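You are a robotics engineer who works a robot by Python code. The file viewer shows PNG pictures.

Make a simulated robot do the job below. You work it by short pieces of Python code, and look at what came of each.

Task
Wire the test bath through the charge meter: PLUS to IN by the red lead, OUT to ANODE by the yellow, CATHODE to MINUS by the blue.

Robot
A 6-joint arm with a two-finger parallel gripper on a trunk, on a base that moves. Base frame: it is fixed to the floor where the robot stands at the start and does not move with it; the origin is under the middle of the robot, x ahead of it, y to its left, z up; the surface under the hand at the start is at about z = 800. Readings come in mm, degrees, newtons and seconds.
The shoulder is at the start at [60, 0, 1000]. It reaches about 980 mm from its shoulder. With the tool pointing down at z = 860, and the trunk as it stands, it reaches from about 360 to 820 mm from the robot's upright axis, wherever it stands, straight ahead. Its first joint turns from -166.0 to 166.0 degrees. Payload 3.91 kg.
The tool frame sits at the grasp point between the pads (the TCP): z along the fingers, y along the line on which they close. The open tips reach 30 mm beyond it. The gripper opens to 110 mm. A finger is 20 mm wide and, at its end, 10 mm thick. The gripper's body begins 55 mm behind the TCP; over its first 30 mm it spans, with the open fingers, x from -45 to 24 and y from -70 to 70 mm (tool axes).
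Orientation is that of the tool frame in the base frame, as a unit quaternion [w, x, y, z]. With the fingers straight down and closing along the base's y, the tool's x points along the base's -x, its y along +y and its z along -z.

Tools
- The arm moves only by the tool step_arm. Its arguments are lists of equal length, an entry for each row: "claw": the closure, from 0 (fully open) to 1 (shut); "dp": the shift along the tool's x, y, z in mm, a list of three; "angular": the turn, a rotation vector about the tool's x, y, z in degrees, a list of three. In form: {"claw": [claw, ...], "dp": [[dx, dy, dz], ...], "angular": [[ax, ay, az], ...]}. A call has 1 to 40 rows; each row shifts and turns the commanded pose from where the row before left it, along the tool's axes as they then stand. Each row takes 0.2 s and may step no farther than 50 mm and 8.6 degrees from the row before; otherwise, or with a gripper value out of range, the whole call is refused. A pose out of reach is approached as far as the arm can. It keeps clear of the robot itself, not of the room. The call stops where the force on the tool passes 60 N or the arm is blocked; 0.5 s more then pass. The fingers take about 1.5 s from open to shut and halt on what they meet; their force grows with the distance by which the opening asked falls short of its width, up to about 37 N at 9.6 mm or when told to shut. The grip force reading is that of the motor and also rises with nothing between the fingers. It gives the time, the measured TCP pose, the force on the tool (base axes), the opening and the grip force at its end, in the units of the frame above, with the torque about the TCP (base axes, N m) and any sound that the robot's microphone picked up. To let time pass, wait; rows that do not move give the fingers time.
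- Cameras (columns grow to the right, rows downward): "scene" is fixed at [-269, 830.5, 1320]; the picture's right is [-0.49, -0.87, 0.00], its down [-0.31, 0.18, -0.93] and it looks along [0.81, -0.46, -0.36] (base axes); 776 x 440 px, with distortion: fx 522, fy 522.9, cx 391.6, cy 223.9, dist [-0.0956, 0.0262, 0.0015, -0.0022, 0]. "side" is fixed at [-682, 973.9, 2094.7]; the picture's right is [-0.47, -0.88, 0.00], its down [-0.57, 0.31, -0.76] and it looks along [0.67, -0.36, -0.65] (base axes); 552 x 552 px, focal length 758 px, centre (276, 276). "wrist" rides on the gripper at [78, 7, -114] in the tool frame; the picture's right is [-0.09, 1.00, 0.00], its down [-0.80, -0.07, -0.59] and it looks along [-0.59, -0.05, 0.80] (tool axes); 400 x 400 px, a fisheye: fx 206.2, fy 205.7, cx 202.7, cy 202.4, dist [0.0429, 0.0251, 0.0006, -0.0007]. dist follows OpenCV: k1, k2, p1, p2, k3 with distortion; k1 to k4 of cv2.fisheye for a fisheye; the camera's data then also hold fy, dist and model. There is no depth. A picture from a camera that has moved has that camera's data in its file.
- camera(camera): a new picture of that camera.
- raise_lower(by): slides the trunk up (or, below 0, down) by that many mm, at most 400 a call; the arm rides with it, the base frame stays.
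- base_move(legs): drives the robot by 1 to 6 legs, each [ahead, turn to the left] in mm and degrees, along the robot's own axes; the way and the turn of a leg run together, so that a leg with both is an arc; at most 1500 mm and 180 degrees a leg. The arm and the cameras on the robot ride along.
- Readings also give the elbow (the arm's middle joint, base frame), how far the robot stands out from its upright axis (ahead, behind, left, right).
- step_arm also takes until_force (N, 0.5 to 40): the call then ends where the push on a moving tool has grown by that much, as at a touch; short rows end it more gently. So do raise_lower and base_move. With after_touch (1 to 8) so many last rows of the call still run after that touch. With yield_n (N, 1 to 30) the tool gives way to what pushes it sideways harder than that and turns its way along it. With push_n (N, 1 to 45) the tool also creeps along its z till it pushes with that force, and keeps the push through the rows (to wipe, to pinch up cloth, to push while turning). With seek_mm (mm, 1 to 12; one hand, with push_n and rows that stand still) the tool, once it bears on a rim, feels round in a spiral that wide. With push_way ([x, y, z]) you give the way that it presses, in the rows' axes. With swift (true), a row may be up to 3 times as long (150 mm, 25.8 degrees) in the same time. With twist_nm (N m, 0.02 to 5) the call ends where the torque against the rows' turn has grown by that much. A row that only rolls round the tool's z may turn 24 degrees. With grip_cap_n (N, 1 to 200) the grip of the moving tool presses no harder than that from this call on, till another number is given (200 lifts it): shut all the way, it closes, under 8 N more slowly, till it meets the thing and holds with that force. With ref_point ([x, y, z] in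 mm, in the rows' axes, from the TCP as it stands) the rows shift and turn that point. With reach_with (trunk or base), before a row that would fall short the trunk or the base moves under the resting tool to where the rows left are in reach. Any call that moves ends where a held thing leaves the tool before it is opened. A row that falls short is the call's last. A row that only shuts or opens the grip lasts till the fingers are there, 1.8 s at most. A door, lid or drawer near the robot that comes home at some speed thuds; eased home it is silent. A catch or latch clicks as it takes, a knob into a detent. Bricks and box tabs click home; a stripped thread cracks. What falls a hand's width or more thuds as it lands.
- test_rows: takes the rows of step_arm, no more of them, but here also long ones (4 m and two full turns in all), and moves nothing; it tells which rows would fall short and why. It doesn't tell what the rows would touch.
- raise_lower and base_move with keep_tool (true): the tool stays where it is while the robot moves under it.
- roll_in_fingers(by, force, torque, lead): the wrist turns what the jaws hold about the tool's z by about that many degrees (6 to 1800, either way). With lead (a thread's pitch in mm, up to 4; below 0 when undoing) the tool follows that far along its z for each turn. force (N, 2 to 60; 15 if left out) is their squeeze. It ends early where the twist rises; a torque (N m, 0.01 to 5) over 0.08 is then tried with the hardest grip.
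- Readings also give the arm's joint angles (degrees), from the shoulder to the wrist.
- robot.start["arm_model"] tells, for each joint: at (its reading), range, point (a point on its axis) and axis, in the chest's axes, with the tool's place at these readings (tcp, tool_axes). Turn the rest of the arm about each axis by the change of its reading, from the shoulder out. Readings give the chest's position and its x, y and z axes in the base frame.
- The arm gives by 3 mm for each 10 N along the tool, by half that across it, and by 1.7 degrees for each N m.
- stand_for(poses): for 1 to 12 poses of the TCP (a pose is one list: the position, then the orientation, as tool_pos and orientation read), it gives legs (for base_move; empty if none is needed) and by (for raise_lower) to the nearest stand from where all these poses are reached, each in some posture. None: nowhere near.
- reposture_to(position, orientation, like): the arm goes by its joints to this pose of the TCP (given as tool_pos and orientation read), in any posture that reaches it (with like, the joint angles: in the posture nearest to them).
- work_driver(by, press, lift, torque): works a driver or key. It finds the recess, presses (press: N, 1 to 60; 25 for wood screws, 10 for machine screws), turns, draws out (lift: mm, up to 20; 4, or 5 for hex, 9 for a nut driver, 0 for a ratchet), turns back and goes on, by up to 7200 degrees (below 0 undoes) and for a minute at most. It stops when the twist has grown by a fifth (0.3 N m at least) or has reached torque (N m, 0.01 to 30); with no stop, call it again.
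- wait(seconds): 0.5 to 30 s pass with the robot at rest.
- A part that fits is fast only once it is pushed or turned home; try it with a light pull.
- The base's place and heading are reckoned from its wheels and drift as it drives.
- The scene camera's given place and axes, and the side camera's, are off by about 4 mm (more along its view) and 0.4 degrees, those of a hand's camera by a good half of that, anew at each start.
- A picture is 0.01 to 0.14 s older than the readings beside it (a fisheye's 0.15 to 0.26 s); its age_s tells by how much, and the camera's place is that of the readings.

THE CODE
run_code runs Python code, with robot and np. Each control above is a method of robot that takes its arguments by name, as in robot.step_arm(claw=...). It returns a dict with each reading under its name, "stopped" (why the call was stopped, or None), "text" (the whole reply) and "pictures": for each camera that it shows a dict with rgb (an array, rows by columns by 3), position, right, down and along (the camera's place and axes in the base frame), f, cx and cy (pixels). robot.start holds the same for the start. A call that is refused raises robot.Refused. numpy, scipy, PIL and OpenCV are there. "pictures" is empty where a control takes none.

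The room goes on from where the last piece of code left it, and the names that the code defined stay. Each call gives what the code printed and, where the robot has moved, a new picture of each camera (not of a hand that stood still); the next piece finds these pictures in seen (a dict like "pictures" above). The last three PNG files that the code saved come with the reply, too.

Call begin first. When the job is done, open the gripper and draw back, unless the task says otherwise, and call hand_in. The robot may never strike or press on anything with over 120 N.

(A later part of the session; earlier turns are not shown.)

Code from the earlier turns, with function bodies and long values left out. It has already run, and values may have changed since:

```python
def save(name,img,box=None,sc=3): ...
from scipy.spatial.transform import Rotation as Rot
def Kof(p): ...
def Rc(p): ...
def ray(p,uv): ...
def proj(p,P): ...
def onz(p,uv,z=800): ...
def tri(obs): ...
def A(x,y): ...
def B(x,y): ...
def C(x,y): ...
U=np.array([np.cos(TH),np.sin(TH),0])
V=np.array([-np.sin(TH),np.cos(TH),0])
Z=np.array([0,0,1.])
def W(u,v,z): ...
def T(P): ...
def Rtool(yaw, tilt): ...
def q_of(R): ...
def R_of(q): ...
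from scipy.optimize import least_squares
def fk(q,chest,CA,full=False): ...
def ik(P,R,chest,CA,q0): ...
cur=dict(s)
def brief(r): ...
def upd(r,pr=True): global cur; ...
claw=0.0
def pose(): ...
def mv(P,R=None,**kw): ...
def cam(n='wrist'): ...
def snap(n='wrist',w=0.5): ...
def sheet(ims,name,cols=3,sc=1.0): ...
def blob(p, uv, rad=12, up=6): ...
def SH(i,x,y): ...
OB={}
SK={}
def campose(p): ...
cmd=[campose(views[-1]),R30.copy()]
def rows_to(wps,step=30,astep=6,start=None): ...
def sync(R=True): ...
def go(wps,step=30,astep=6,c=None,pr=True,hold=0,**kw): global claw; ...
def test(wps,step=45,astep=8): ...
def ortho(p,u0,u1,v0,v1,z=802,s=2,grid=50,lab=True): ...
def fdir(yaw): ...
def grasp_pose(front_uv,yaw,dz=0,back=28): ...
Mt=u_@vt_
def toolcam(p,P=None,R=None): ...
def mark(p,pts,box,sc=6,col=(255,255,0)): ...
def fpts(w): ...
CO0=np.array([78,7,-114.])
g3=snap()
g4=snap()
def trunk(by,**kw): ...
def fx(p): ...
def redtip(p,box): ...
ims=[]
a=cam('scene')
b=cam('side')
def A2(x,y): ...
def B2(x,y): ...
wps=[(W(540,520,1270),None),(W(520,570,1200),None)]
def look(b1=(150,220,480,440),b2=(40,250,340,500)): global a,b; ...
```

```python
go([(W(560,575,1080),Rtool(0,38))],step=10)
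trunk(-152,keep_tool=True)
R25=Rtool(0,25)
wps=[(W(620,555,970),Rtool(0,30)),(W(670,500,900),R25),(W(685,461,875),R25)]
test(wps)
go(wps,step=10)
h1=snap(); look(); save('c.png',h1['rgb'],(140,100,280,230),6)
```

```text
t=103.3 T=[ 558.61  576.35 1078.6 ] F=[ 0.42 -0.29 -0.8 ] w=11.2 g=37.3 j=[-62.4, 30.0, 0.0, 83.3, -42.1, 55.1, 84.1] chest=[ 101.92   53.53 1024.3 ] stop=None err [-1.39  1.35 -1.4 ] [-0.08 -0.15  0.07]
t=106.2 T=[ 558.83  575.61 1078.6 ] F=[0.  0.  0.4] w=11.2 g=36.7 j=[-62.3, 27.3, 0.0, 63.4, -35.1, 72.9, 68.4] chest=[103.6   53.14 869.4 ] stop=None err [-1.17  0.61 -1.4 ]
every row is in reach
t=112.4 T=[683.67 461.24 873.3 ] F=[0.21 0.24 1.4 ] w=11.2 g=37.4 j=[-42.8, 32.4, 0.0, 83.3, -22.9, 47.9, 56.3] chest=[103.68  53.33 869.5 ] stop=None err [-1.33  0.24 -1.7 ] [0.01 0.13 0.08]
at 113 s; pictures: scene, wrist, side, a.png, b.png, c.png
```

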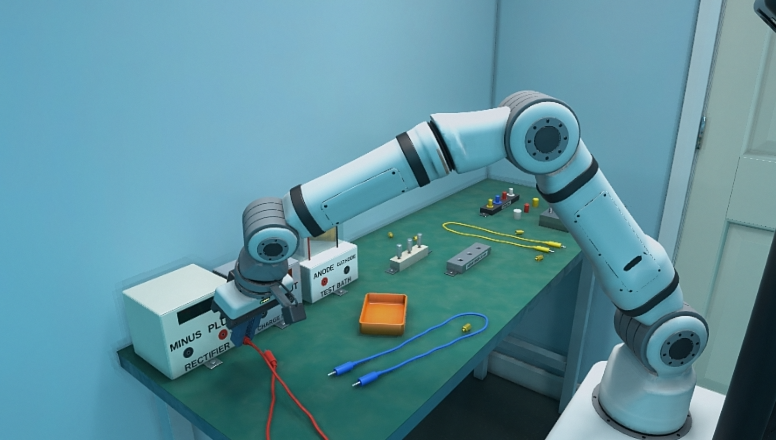

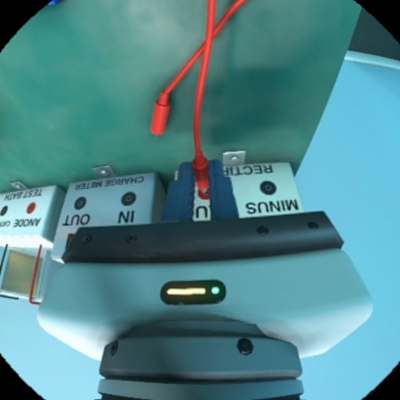

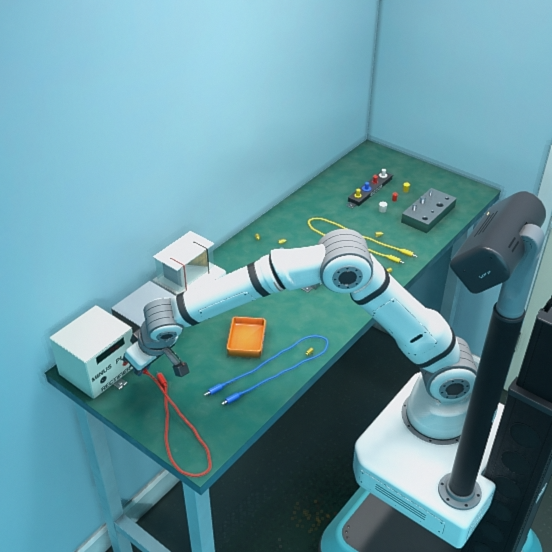

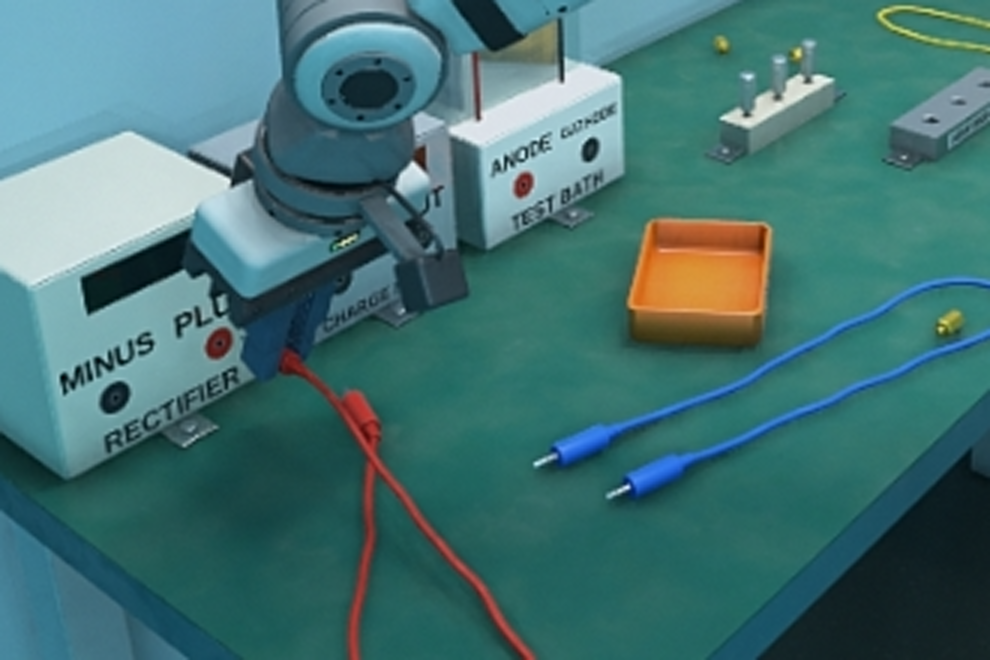

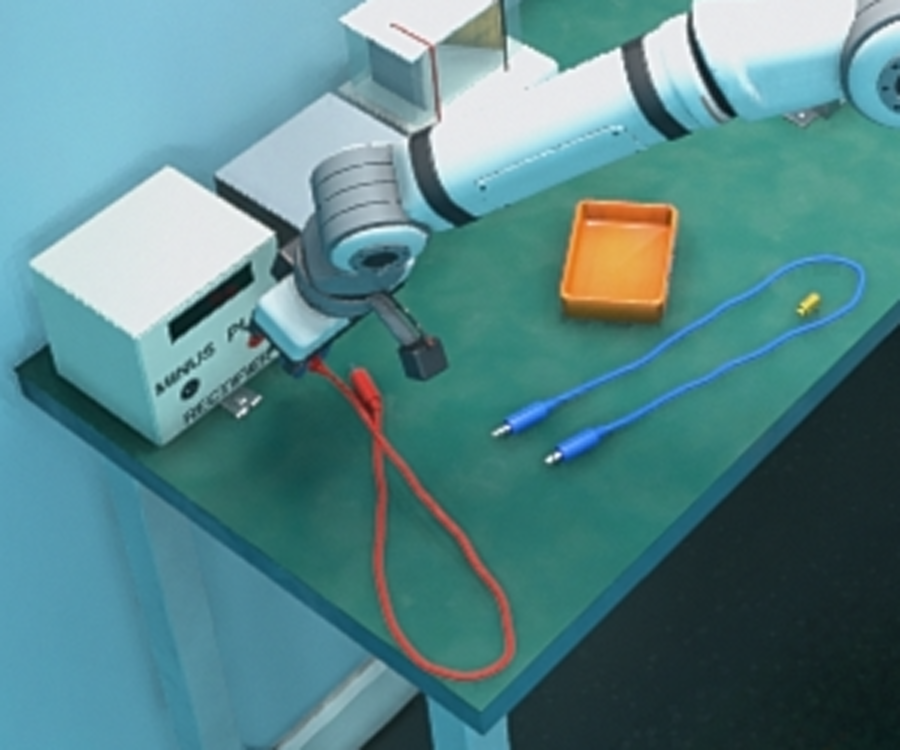

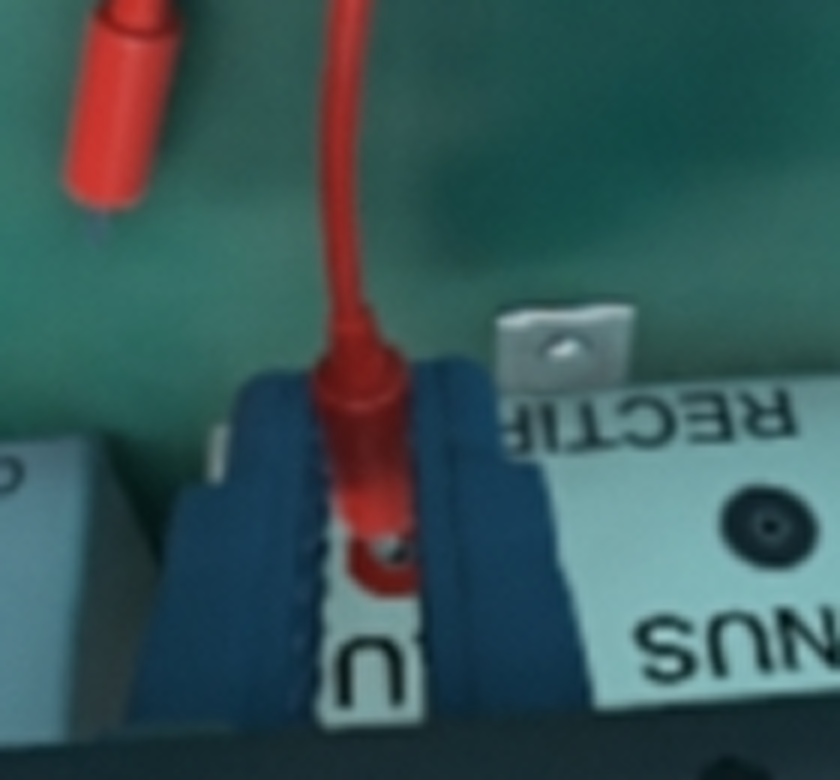

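```python
def fixcam(p):
    # average both noisy pose sources, apply the finger-tip correction
    P=0.5*(p['P']+(p['position']-p['R']@CO0))
    R2=Rc(p).T@Mt
    Rm=Rot.from_matrix(np.array([p['R'],R2])).mean().as_matrix()
    q=toolcam(p,P,Rm); q['Pf']=P;q['Rf']=Rm; return q
for k,o in OB.items():
    X,e=tri([(fixcam(p),uv) for p,uv in o]);SK[k]=X;print(k,T(X),np.array(e).ravel())
q=fixcam(h1)
for k in ['MINUS','IN','OUT']:
    uv=proj(q,SK[k]); c,_,_=blob(h1,uv); print(k,uv,c-uv)
def plugpts(ahead,down=24.9,y=0):
    f=R25.T@U;zz=R25.T@Z;l=R25.T@V
    pts=[]
    for d,r in [(ahead-32,6.5),(ahead,6.5),(ahead+15,2)]:
        for t in np.linspace(0,2*np.pi,12,endpoint=False): pts.append(f*d-zz*down+l*y+r*(np.cos(t)*zz+np.sin(t)*l))
    return np.array(pts)
sheet([mark(toolcam(g),plugpts(27.5),(175,140,230,205),10) for g in (g3,g4,h1)],'a.png',3)
```

```text
MINUS [749.99 528.14 833.31] [ 0.64  0.3  -0.32 -0.78 -0.66  0.24]
PLUS [750.14 461.72 833.25] [ 0.48  0.13 -0.64 -0.95  0.42  0.08 -0.58  0.61]
IN [750.29 376.2  833.67] [ 0.79  0.23 -0.39 -0.64 -0.35 -0.09 -0.88  0.56  0.4  -0.12]
OUT [750.83 309.74 833.56] [ 0.56  0.15 -0.38 -0.54  0.3   0.21 -0.29 -0.07 -0.35  0.62 -0.12 -0.27]
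ANODE [750.08 221.28 834.32] [ 0.45  0.06 -0.18  0.3  -0.11 -0.22 -0.38 -0.21]
CATH [750.26 155.33 834.63] [ 0.21  0.09 -0.12 -0.04  0.28  0.52 -0.72 -0.19  0.29 -0.49]
MINUS [268.25 188.05] [-0.61 -0.66]
IN [129.   198.88] [-0.76 -0.53]
OUT [ 80.43 203.22] [-0.67 -0.44]
at 113 s; pictures: a.png
```

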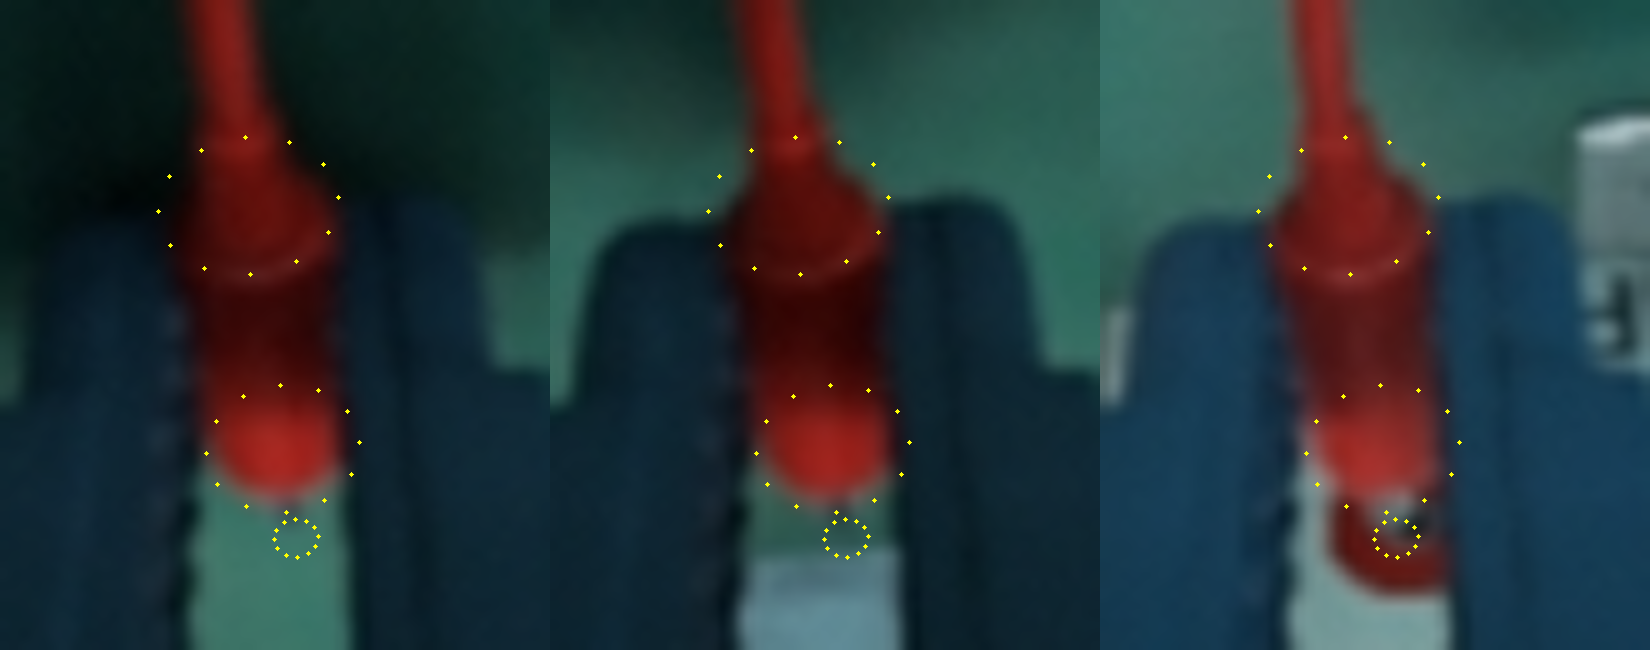

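```python
def locate(p,names,pr=True):
    q=fixcam(p); o=[]
    for k in names:
        uv=proj(q,SK[k]); c,a_,b_=blob(p,uv)
        if np.linalg.norm(c-uv)<4: o.append((SK[k],c))
        else: print('miss',k,c-uv)
    def f(x):
        qq=toolcam(p,q['Pf']+x,q['Rf'])
        return np.r_[np.concatenate([(proj(qq,X)-c)/0.35 for X,c in o]),x/0.8]
    r=least_squares(f,np.zeros(3))
    P=q['Pf']+r.x
    if pr: print('read',T(p['P']),'fused',T(q['Pf']),'vision',T(P),'res',r.fun[:-3]*.35,'rot',np.degrees(Rot.from_matrix(R25.T@q['Rf']).as_rotvec()))
    return P
AH=27.0;DN=25.4;PIN=12
def target(k,gap): return SK[k]-U*(AH+PIN+gap)+Z*DN
Pv=locate(h1,['MINUS','IN','OUT'])
go([(cmd[0]+target('PLUS',7)-Pv,None)],step=6)
h2=snap(); Pv=locate(h2,['MINUS','IN','OUT']); print('to go',T(target('PLUS',0)-Pv))
look((180,280,300,380),(90,320,190,410)); save('c.png',h2['rgb'],(170,140,240,215),10)
```

```text
read [683.43 461.45 873.6 ] fused [683.75 461.1  873.74] vision [684.3  461.77 874.13] res [ 0.03  0.11  0.07  0.02  0.07 -0.02] rot [0.06 0.14 0.1 ]
t=114.2 T=[703.69 462.84 857.5 ] F=[ 0.25 -0.43 -0.7 ] w=11.2 g=37.2 j=[-41.5, 35.4, 0.0, 80.8, -22.6, 47.0, 55.1] chest=[103.77  53.29 869.5 ] stop=None err [-1.15  1.89 -2.02] [0.01 0.13 0.08]
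read [703.5  462.92 857.7 ] fused [703.65 462.05 857.39] vision [704.23 461.83 857.95] res [-0.06  0.21  0.01 -0.04  0.02 -0.04] rot [0.01 0.12 0.04]
to go [ 6.91 -0.1   0.7 ]
at 115 s; pictures: scene, wrist, side, a.png, b.png, c.png
```

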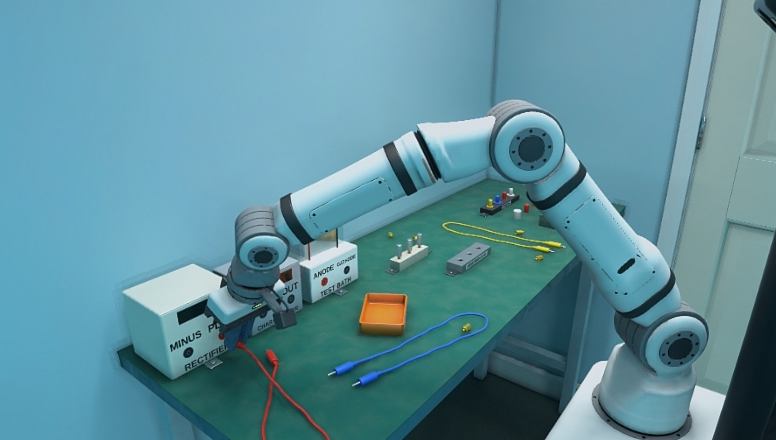

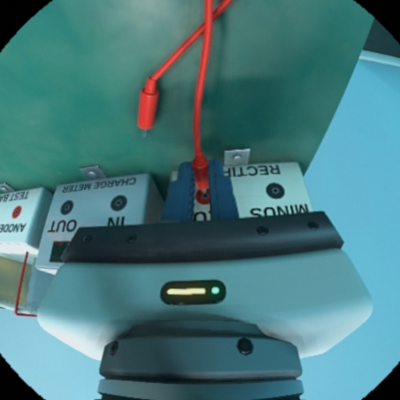

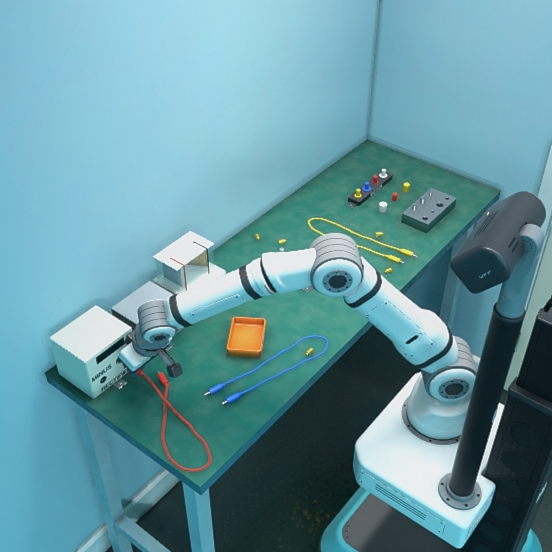

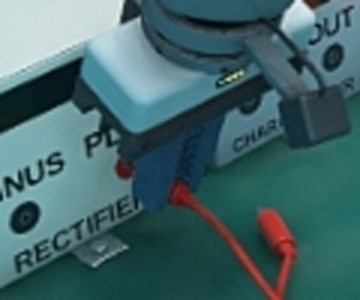

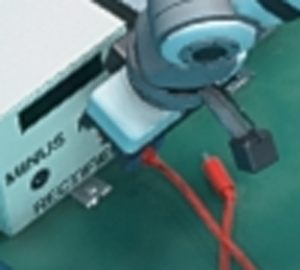

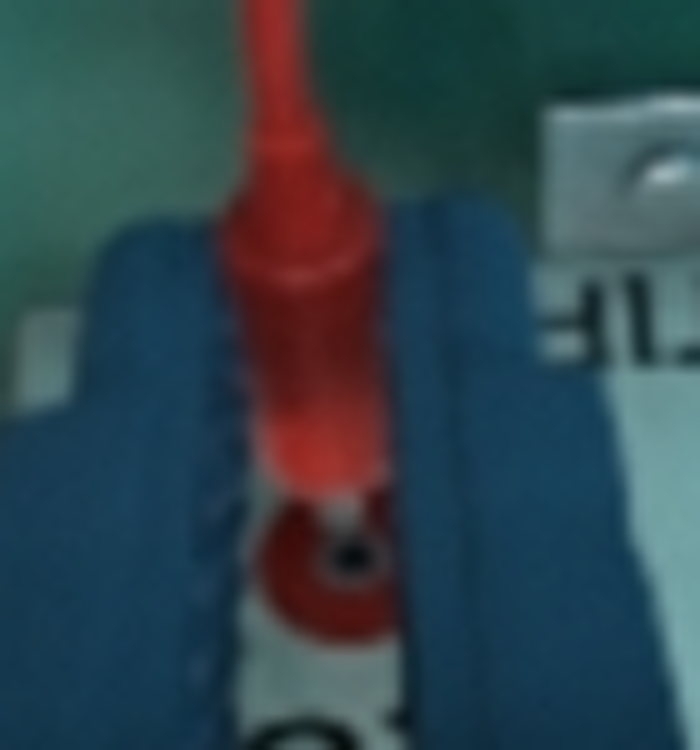

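```python
_go=go
def go(wps,step=30,astep=6,c=None,pr=True,hold=0,**kw):
    global claw
    if c is not None: claw=float(c)
    dp,an,ps=rows_to(wps,step,astep)
    dp+=[[0,0,0]]*hold;an+=[[0,0,0]]*hold;ps+=[ps[-1]]*hold
    for i in range(0,len(dp),40):
        r=upd(robot.step_arm(claw=[claw]*len(dp[i:i+40]),dp=dp[i:i+40],angular=an[i:i+40],**kw),False)
        cmd[0],cmd[1]=ps[i:i+40][-1]
        P,Rm=pose(); e=T(P-cmd[0]); er=np.degrees(Rot.from_matrix(cmd[1].T@Rm).as_rotvec())
        if pr or r['stopped']: print(brief(r),'err',e,er)
        extra=[l for l in r['text'].split('\n') if not l.split(':')[0] in ('time_s','tool_pos','orientation','wrist_force','wrist_torque','width','finger_force','joint angles','elbow',"joints allow a turn about the tool's z of",'trunk travel left (down, up)','robot x, y, heading','stands out','chest position','chest axes') and not l.startswith('stopped')]
        if extra: print('   >>',extra)
        if r['stopped'] or np.linalg.norm(e)>8: 
            sync(np.linalg.norm(er)>1.5); print('   (synced)'); break
    return r
go([(cmd[0]+Z*0.6+U*3,None)],hold=1)
go([(cmd[0]+U*19,None)],step=1,until_force=6)
h3=snap(); print(brief(cur)); Pv=locate(h3,['MINUS','IN','OUT']); print('to go',T(target('PLUS',0)-Pv))
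save('c.png',h3['rgb'],(170,140,240,215),10)
```

```text
t=115.2 T=[705.25 462.18 858.7 ] F=[-3.08  1.2   0.7 ] w=11.2 g=37.5 j=[-41.4, 35.6, 0.0, 80.3, -22.3, 47.3, 54.6] chest=[103.36  53.35 869.5 ] stop=None err [-2.58  1.23 -1.42] [0.08 0.39 0.09]
t=116.4 T=[705.08 462.03 858.4 ] F=[-1.73 -0.24 -1.3 ] w=11.2 g=36.9 j=[-41.4, 35.6, 0.0, 80.5, -22.5, 47.2, 54.8] chest=[103.64  53.24 869.5 ] stop=stopped in row 3: the force on the tool changed by as much as was asked; the commanded pose now lies on the row's line, as far along as the tool got err [-21.75   1.08  -1.72] [-0.01  0.24  0.08]
   (synced)
t=116.9 T=[705.26 462.72 859.2 ] F=[-2.23 -0.14 -0.4 ] w=11.2 g=37.0 j=[-41.4, 35.6, 0.0, 80.2, -22.3, 47.4, 54.7] chest=[103.55  53.28 869.5 ] stop=None
read [705.26 462.72 859.2 ] fused [705.28 462.22 859.37] vision [705.68 461.97 859.07] res [-0.14 -0.05  0.06 -0.02  0.05  0.07] rot [-0.01  0.24  0.11]
to go [ 5.45 -0.25 -0.42]
at 117 s; pictures: scene, wrist, side, c.png
```

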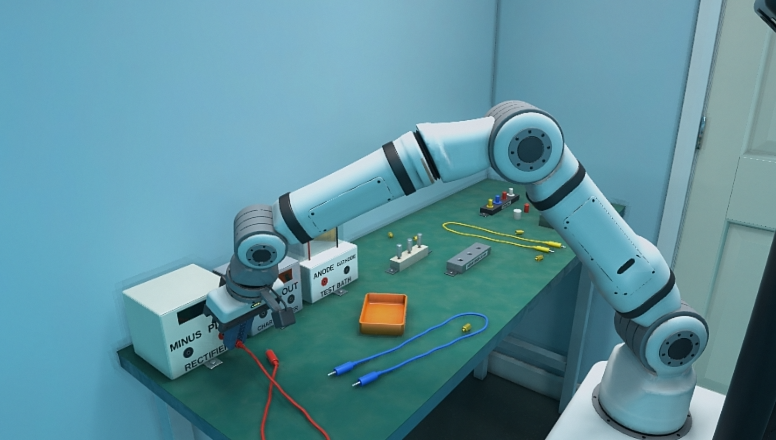

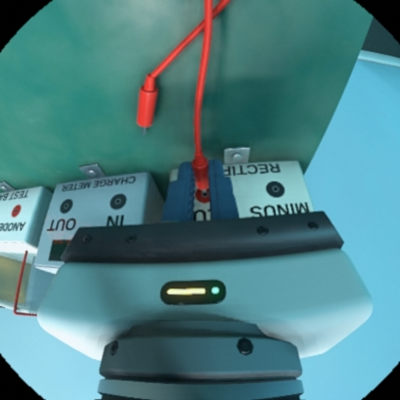

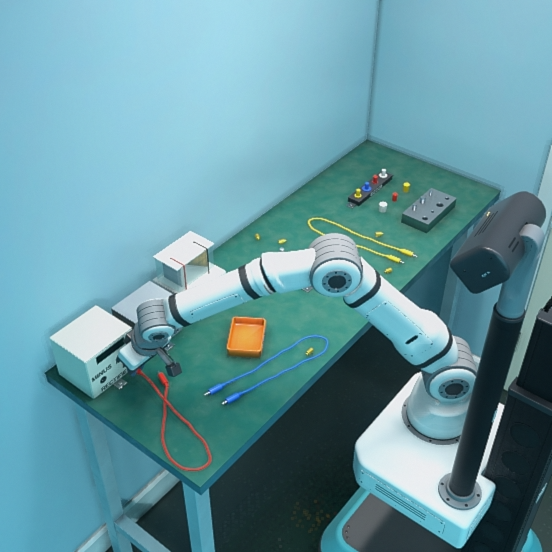

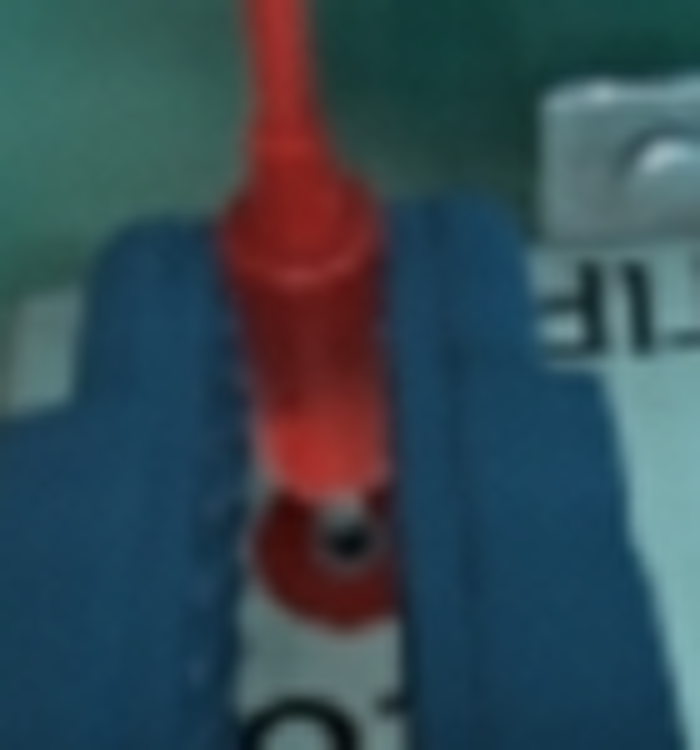

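```python
print(cur['wrist_torque'],T(cur['wrist_torque']))
go([(cmd[0]-U*4,None)],hold=1)
h4=snap(); print(brief(cur),T(cur['wrist_torque']))
sheet([ortho(fixcam(h),630,710,380,450,z=806,s=8,grid=10) for h in (h1,h3,h4)],'a.png',3)
sheet([mark(toolcam(g),plugpts(27,25.4)[24:],(180,165,225,210),14) for g in (g4,h2,h3)],'b.png',3)
```

```text
[0.0, 0.02, -0.01] [ 0.01  0.02 -0.01]
t=117.5 T=[701.87 461.12 859.5 ] F=[-0.33  0.25  0.2 ] w=11.2 g=37.4 j=[-41.7, 35.1, 0.0, 81.0, -22.7, 47.0, 55.3] chest=[103.51  53.18 869.5 ] stop=None err [ 0.79 -0.92  1.1 ] [-0.08 -0.    0.1 ]
t=118.0 T=[702.01 460.94 859.  ] F=[-0.08 -0.18 -0.2 ] w=11.2 g=36.7 j=[-41.7, 35.2, 0.0, 81.0, -22.7, 47.1, 55.2] chest=[103.64  53.24 869.5 ] stop=None [0.01 0.02 0.01]
at 118 s; pictures: scene, wrist, side, a.png, b.png
```

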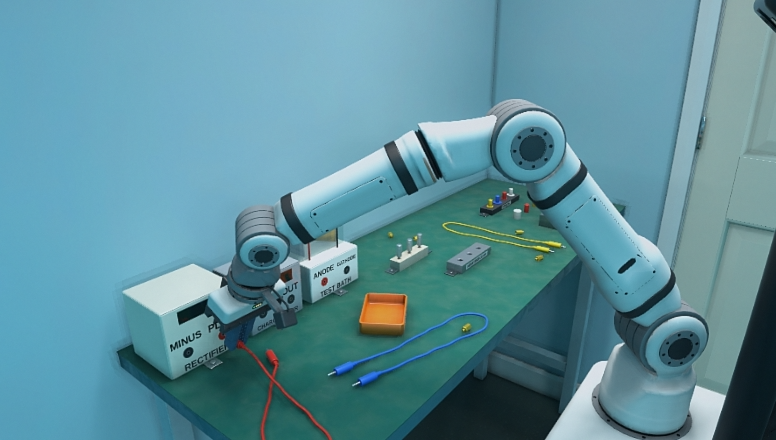

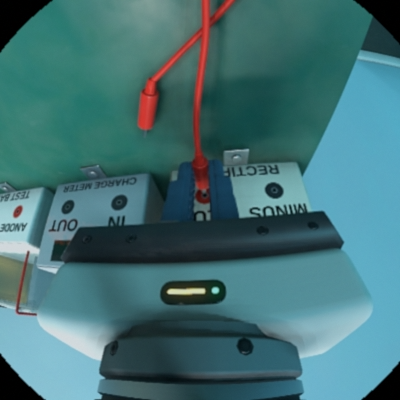

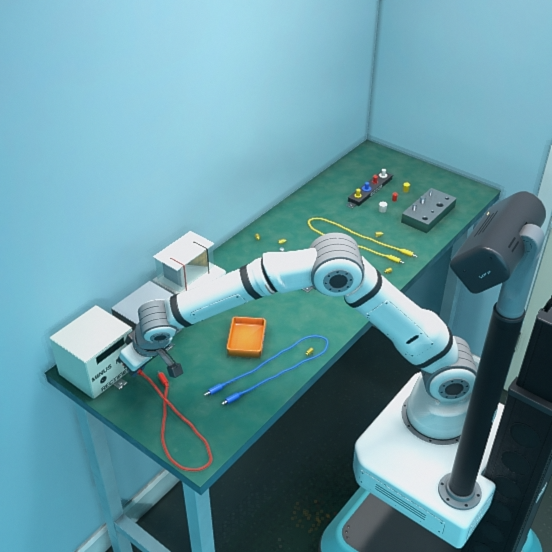

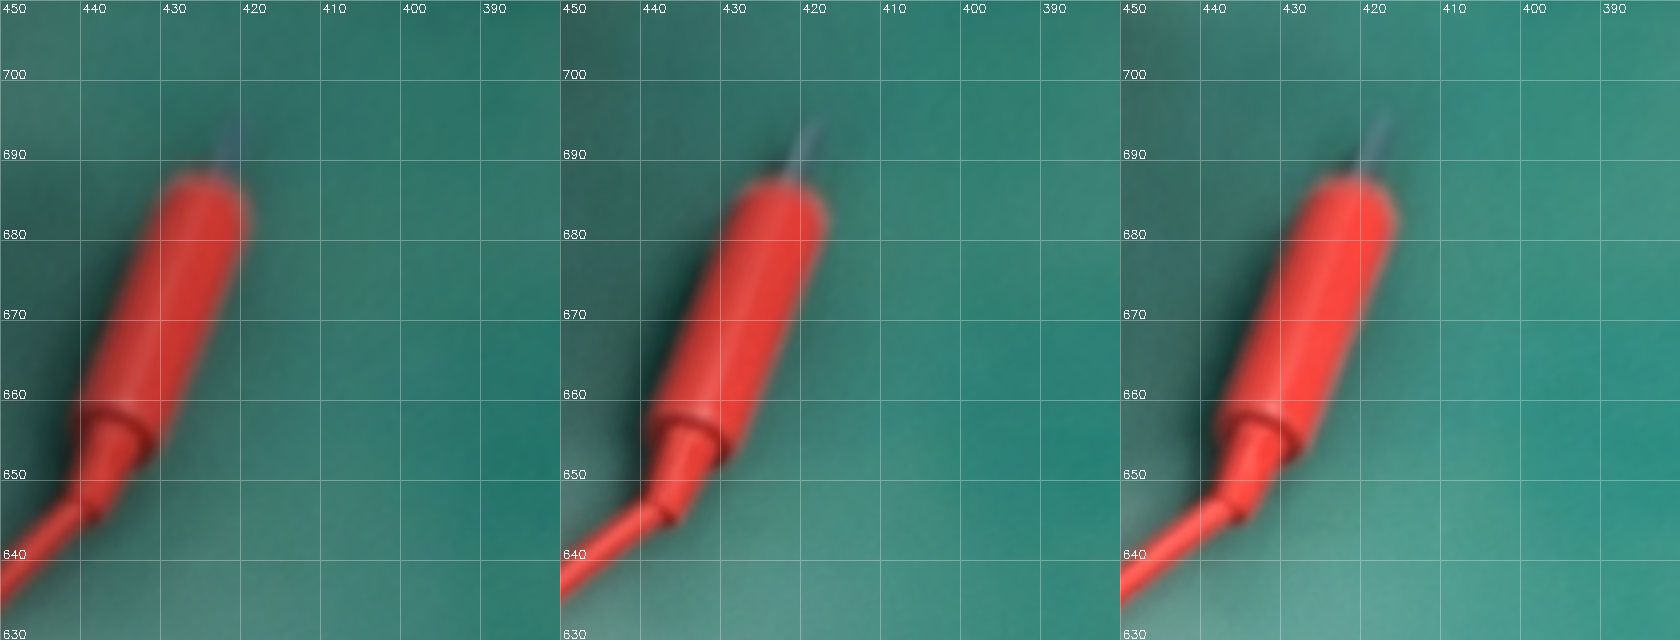

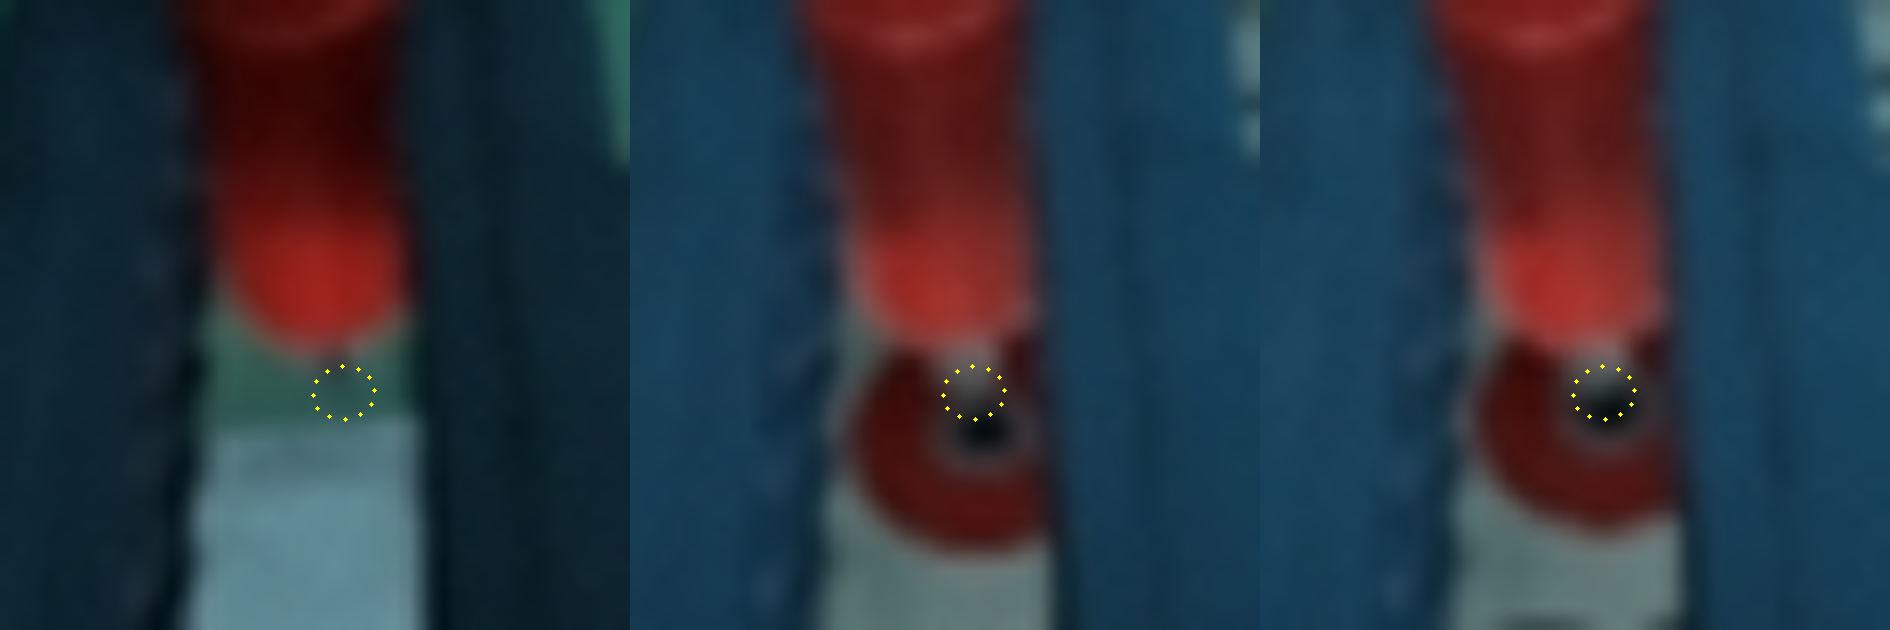

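```python
Pv=locate(h4,['MINUS','IN','OUT'])
tg=W(702,461.9,862.0)
go([(cmd[0]+tg-Pv,None)],hold=2)
h5=snap(); Pv=locate(h5,['MINUS','IN','OUT'])
go([(cmd[0]+U*18,None)],step=1,until_force=6)
h6=snap(); print(brief(cur),T(cur['wrist_torque'])); Pv=locate(h6,['MINUS','IN','OUT'])
sheet([mark(toolcam(g),plugpts(27,25.4)[24:25],(180,165,225,210),14) for g in (h3,h5,h6)],'b.png',3)
```

```text
read [702.01 460.94 859.  ] fused [702.84 461.11 859.15] vision [702.75 462.08 859.3 ] res [ 0.16  0.1   0.04 -0.03 -0.   -0.08] rot [0.02 0.02 0.06]
t=118.7 T=[700.94 463.79 860.7 ] F=[ 0.37  0.61 -0.8 ] w=11.2 g=37.1 j=[-41.8, 34.9, 0.0, 81.0, -22.6, 47.3, 55.2] chest=[103.64  53.24 869.5 ] stop=None err [ 0.61  1.94 -0.4 ] [0.03 0.02 0.07]
   >> ['mean force: [-0.41, 0.07, 0.03]']
read [701.03 463.75 860.8 ] fused [701.31 462.62 861.55] vision [701.33 462.49 861.74] res [ 0.    0.1  -0.01 -0.03 -0.03 -0.04] rot [0.05 0.02 0.07]
t=122.9 T=[714.02 461.6  862.1 ] F=[ 0.47  3.93 -0.2 ] w=11.2 g=37.3 j=[-40.8, 36.2, 0.0, 78.7, -21.3, 47.8, 52.7] chest=[103.76  53.51 869.4 ] stop=stopped in row 16: the force on the tool changed by as much as was asked; the commanded pose now lies on the row's line, as far along as the tool got err [-4.3  -0.25  1.  ] [-0.37  0.43 -0.3 ]
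   (synced)
t=123.4 T=[713.88 461.77 861.9 ] F=[-0.46  3.78 -0.5 ] w=11.2 g=37.0 j=[-40.9, 36.2, 0.0, 78.7, -21.9, 47.9, 53.3] chest=[103.76  53.51 869.5 ] stop=None [0.1  0.06 0.18]
read [713.88 461.77 861.9 ] fused [713.59 461.8  861.4 ] vision [713.86 462.31 861.54] res [ 0.03  0.14  0.08 -0.06 -0.01 -0.05] rot [-0.04  0.18 -0.3 ]
at 123 s; pictures: scene, wrist, side, b.png
```

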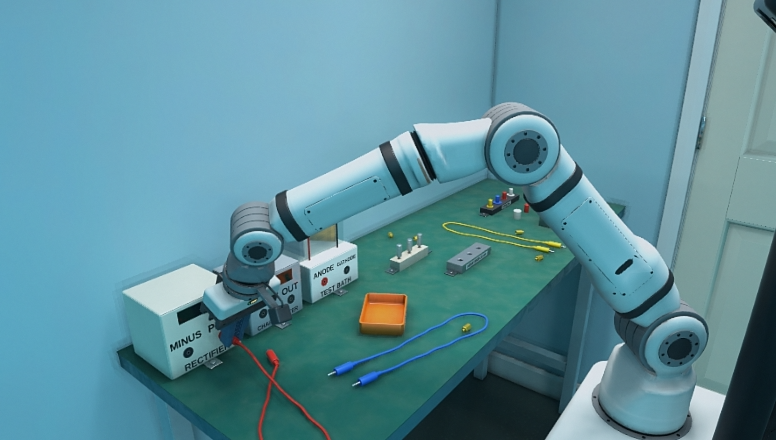

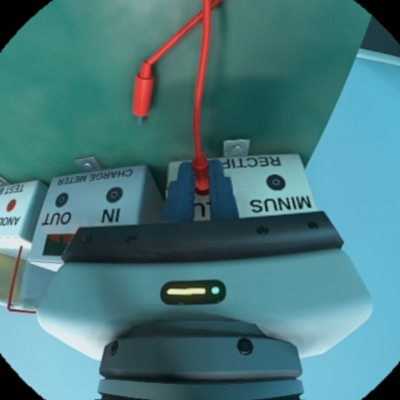

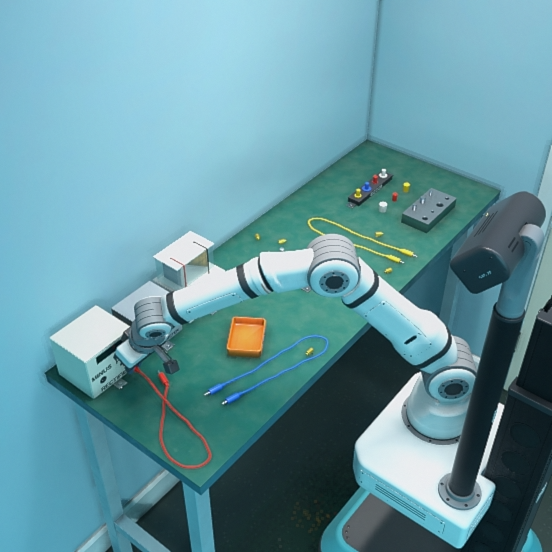

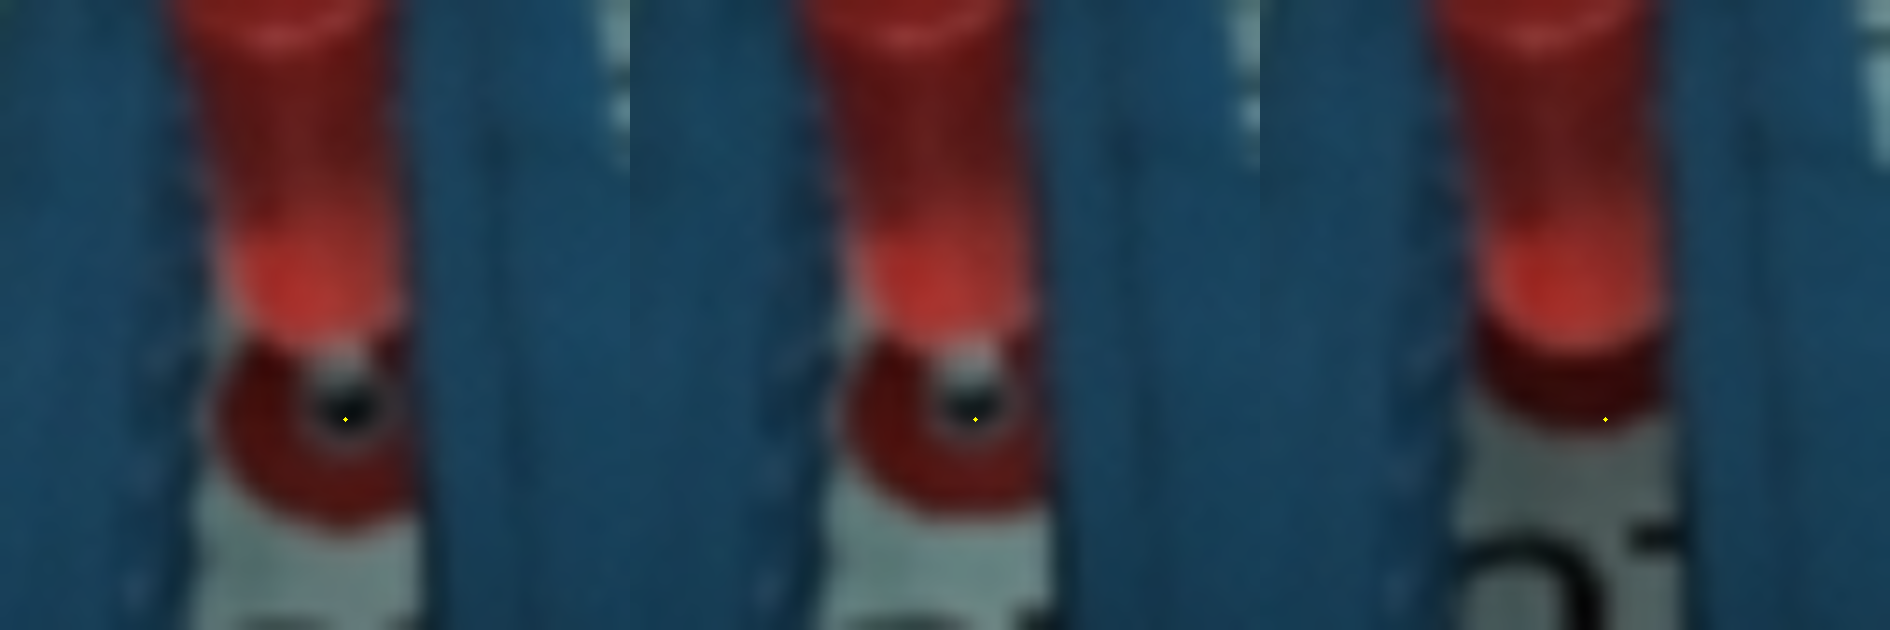

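```python
def nudge(du=0,dv=0,dz=0,hold=2,**kw):
    r=go([(cmd[0]+W(du,dv,dz),None)],step=kw.pop('step',1.5),hold=hold,pr=False,**kw)
    F=T(r.get('mean force',r['wrist_force']))
    print(f"   d=({du},{dv},{dz}) T={T(r['tool_pos'])} F={F} M={T(r['wrist_torque'])} w={r['width']}")
    return F
nudge(0,0.9,0,hold=3)
for i in range(8):
    F=nudge(1.2,0,0,hold=3)
    if F[0]<-18: break
h7=snap(); locate(h7,['MINUS','IN','OUT'])
sheet([mark(toolcam(g),plugpts(27,25.4)[24:25],(180,150,225,210),12) for g in (h6,h7)],'b.png',2)
```

```text
>> ['mean force: [-0.04, 2.47, -1.1]']
   d=(0,0.9,0) T=[713.83 461.91 861.9 ] F=[ 0.93  2.29 -1.1 ] M=[ 0.02 -0.03  0.12] w=11.2
   >> ['mean force: [-0.95, 0.01, -1.52]']
   d=(1.2,0,0) T=[713.9  462.09 862.  ] F=[-0.87  0.38 -1.52] M=[ 0.02  0.09 -0.02] w=11.2
   >> ['mean force: [-3.98, -1.64, -2.24]']
   d=(1.2,0,0) T=[714.04 462.14 862.2 ] F=[-4.3   0.05 -2.24] M=[-0.01  0.19  0.03] w=11.2
   >> ['mean force: [-6.45, -2.98, -2.19]']
   d=(1.2,0,0) T=[715.1 463.1 862.7] F=[-7.1  -0.22 -2.19] M=[-0.02  0.27  0.01] w=11.2
   >> ['mean force: [-7.77, -4.63, -2.59]']
   d=(1.2,0,0) T=[715.62 463.32 862.8 ] F=[-8.96 -1.23 -2.59] M=[-0.06  0.29  0.01] w=11.2
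   >> ['mean force: [-8.87, -4.33, -2.71]']
   d=(1.2,0,0) T=[714.4  461.99 862.3 ] F=[-9.86 -0.52 -2.71] M=[ 0.    0.31 -0.08] w=11.2
   >> ['mean force: [-10.18, -5.96, -2.13]']
   d=(1.2,0,0) T=[714.94 461.97 862.4 ] F=[-11.7   -1.51  -2.13] M=[ 0.01  0.41 -0.01] w=11.2
   >> ['mean force: [-7.91, -4.73, -2.62]', 'heard: snap']
   d=(1.2,0,0) T=[717.1  463.23 862.9 ] F=[-9.13 -1.26 -2.62] M=[-0.05  0.3  -0.07] w=11.2
   >> ['mean force: [-8.54, -3.75, -2.41]']
   d=(1.2,0,0) T=[718.75 462.75 861.4 ] F=[-9.33 -0.12 -2.41] M=[-0.01  0.32  0.01] w=11.2
read [718.75 462.75 861.4 ] fused [718.56 462.39 861.14] vision [719.01 462.57 861.8 ] res [ 0.02  0.1   0.05  0.01 -0.03  0.03] rot [ 0.05  0.4  -0.01]
at 132 s; pictures: scene, wrist, side, b.png
```

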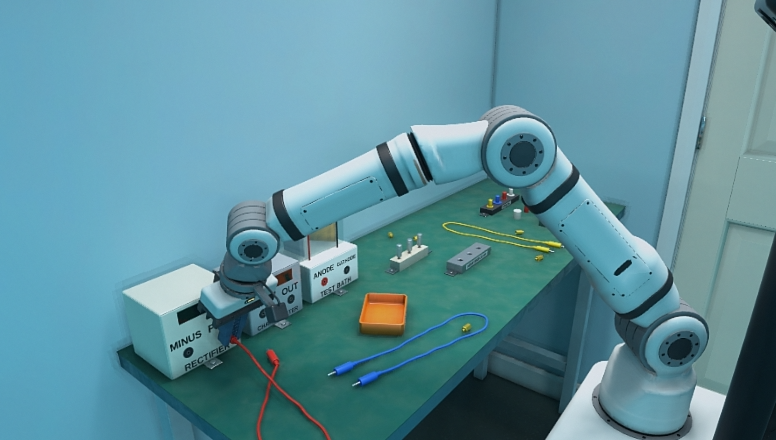

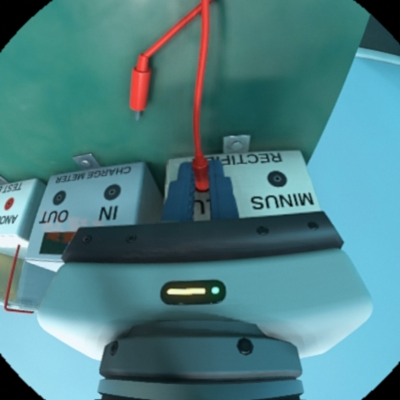

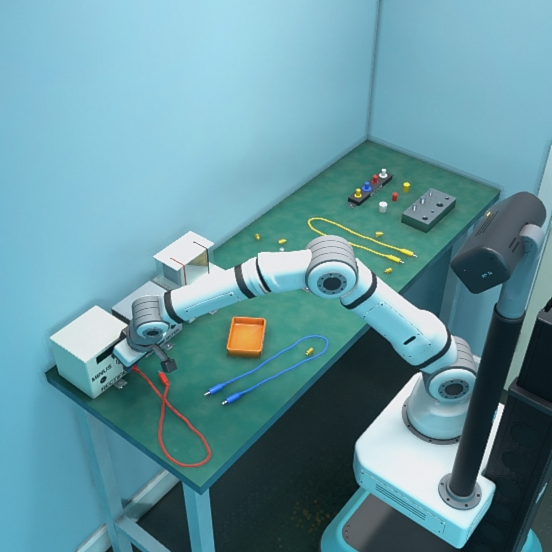

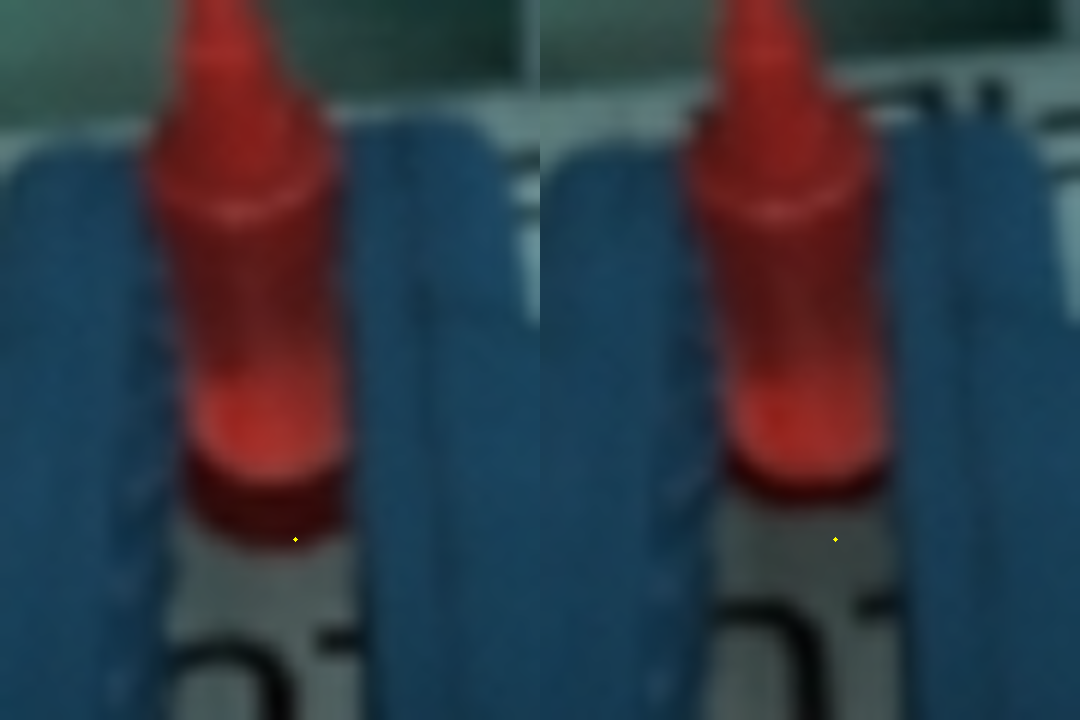

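```python
def nudge(du=0,dv=0,dz=0,hold=3,**kw):
    import io,contextlib
    with contextlib.redirect_stdout(io.StringIO()):
        r=go([(cmd[0]+W(du,dv,dz),None)],step=kw.pop('step',1.5),hold=hold,pr=False,**kw)
    F=T(r.get('mean force',r['wrist_force']))
    print(f"   d=({du},{dv},{dz}) T={T(r['tool_pos'])} F={F} M={T(r['wrist_torque'])} w={r['width']}",r.get('heard',''),r['stopped'] or '')
    return F
nudge(0,0,-0.4)
for i in range(6):
    F=nudge(1.2,0,0)
    if F[0]<-17: break
h8=snap(); locate(h8,['MINUS','IN','OUT'])
sheet([mark(toolcam(g),plugpts(27,25.4)[24:25],(180,150,225,210),12) for g in (h7,h8)],'b.png',2)
```

```text
d=(0,0,-0.4) T=[718.75 462.75 861.4 ] F=[-8.9   0.12 -2.43] M=[0.01 0.32 0.05] w=11.2  
   d=(1.2,0,0) T=[719.32 462.83 861.5 ] F=[-11.32  -1.62  -2.  ] M=[-0.02  0.29 -0.05] w=11.2  
   d=(1.2,0,0) T=[719.36 462.92 861.5 ] F=[-12.87  -1.64  -1.99] M=[-0.05  0.35 -0.02] w=11.2  
   d=(1.2,0,0) T=[719.27 462.96 862.1 ] F=[-16.47  -1.64  -0.28] M=[-0.01  0.39 -0.07] w=11.2  
   d=(1.2,0,0) T=[719.4  463.01 862.3 ] F=[-19.61  -2.55  -1.23] M=[-0.05  0.49 -0.05] w=11.2  
read [719.4  463.01 862.3 ] fused [719.66 463.35 862.06] vision [719.92 462.87 862.08] res [-0.09  0.14  0.02 -0.05 -0.02 -0.08] rot [ 0.32  0.93 -0.02]
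at 137 s; pictures: scene, wrist, side, b.png
```

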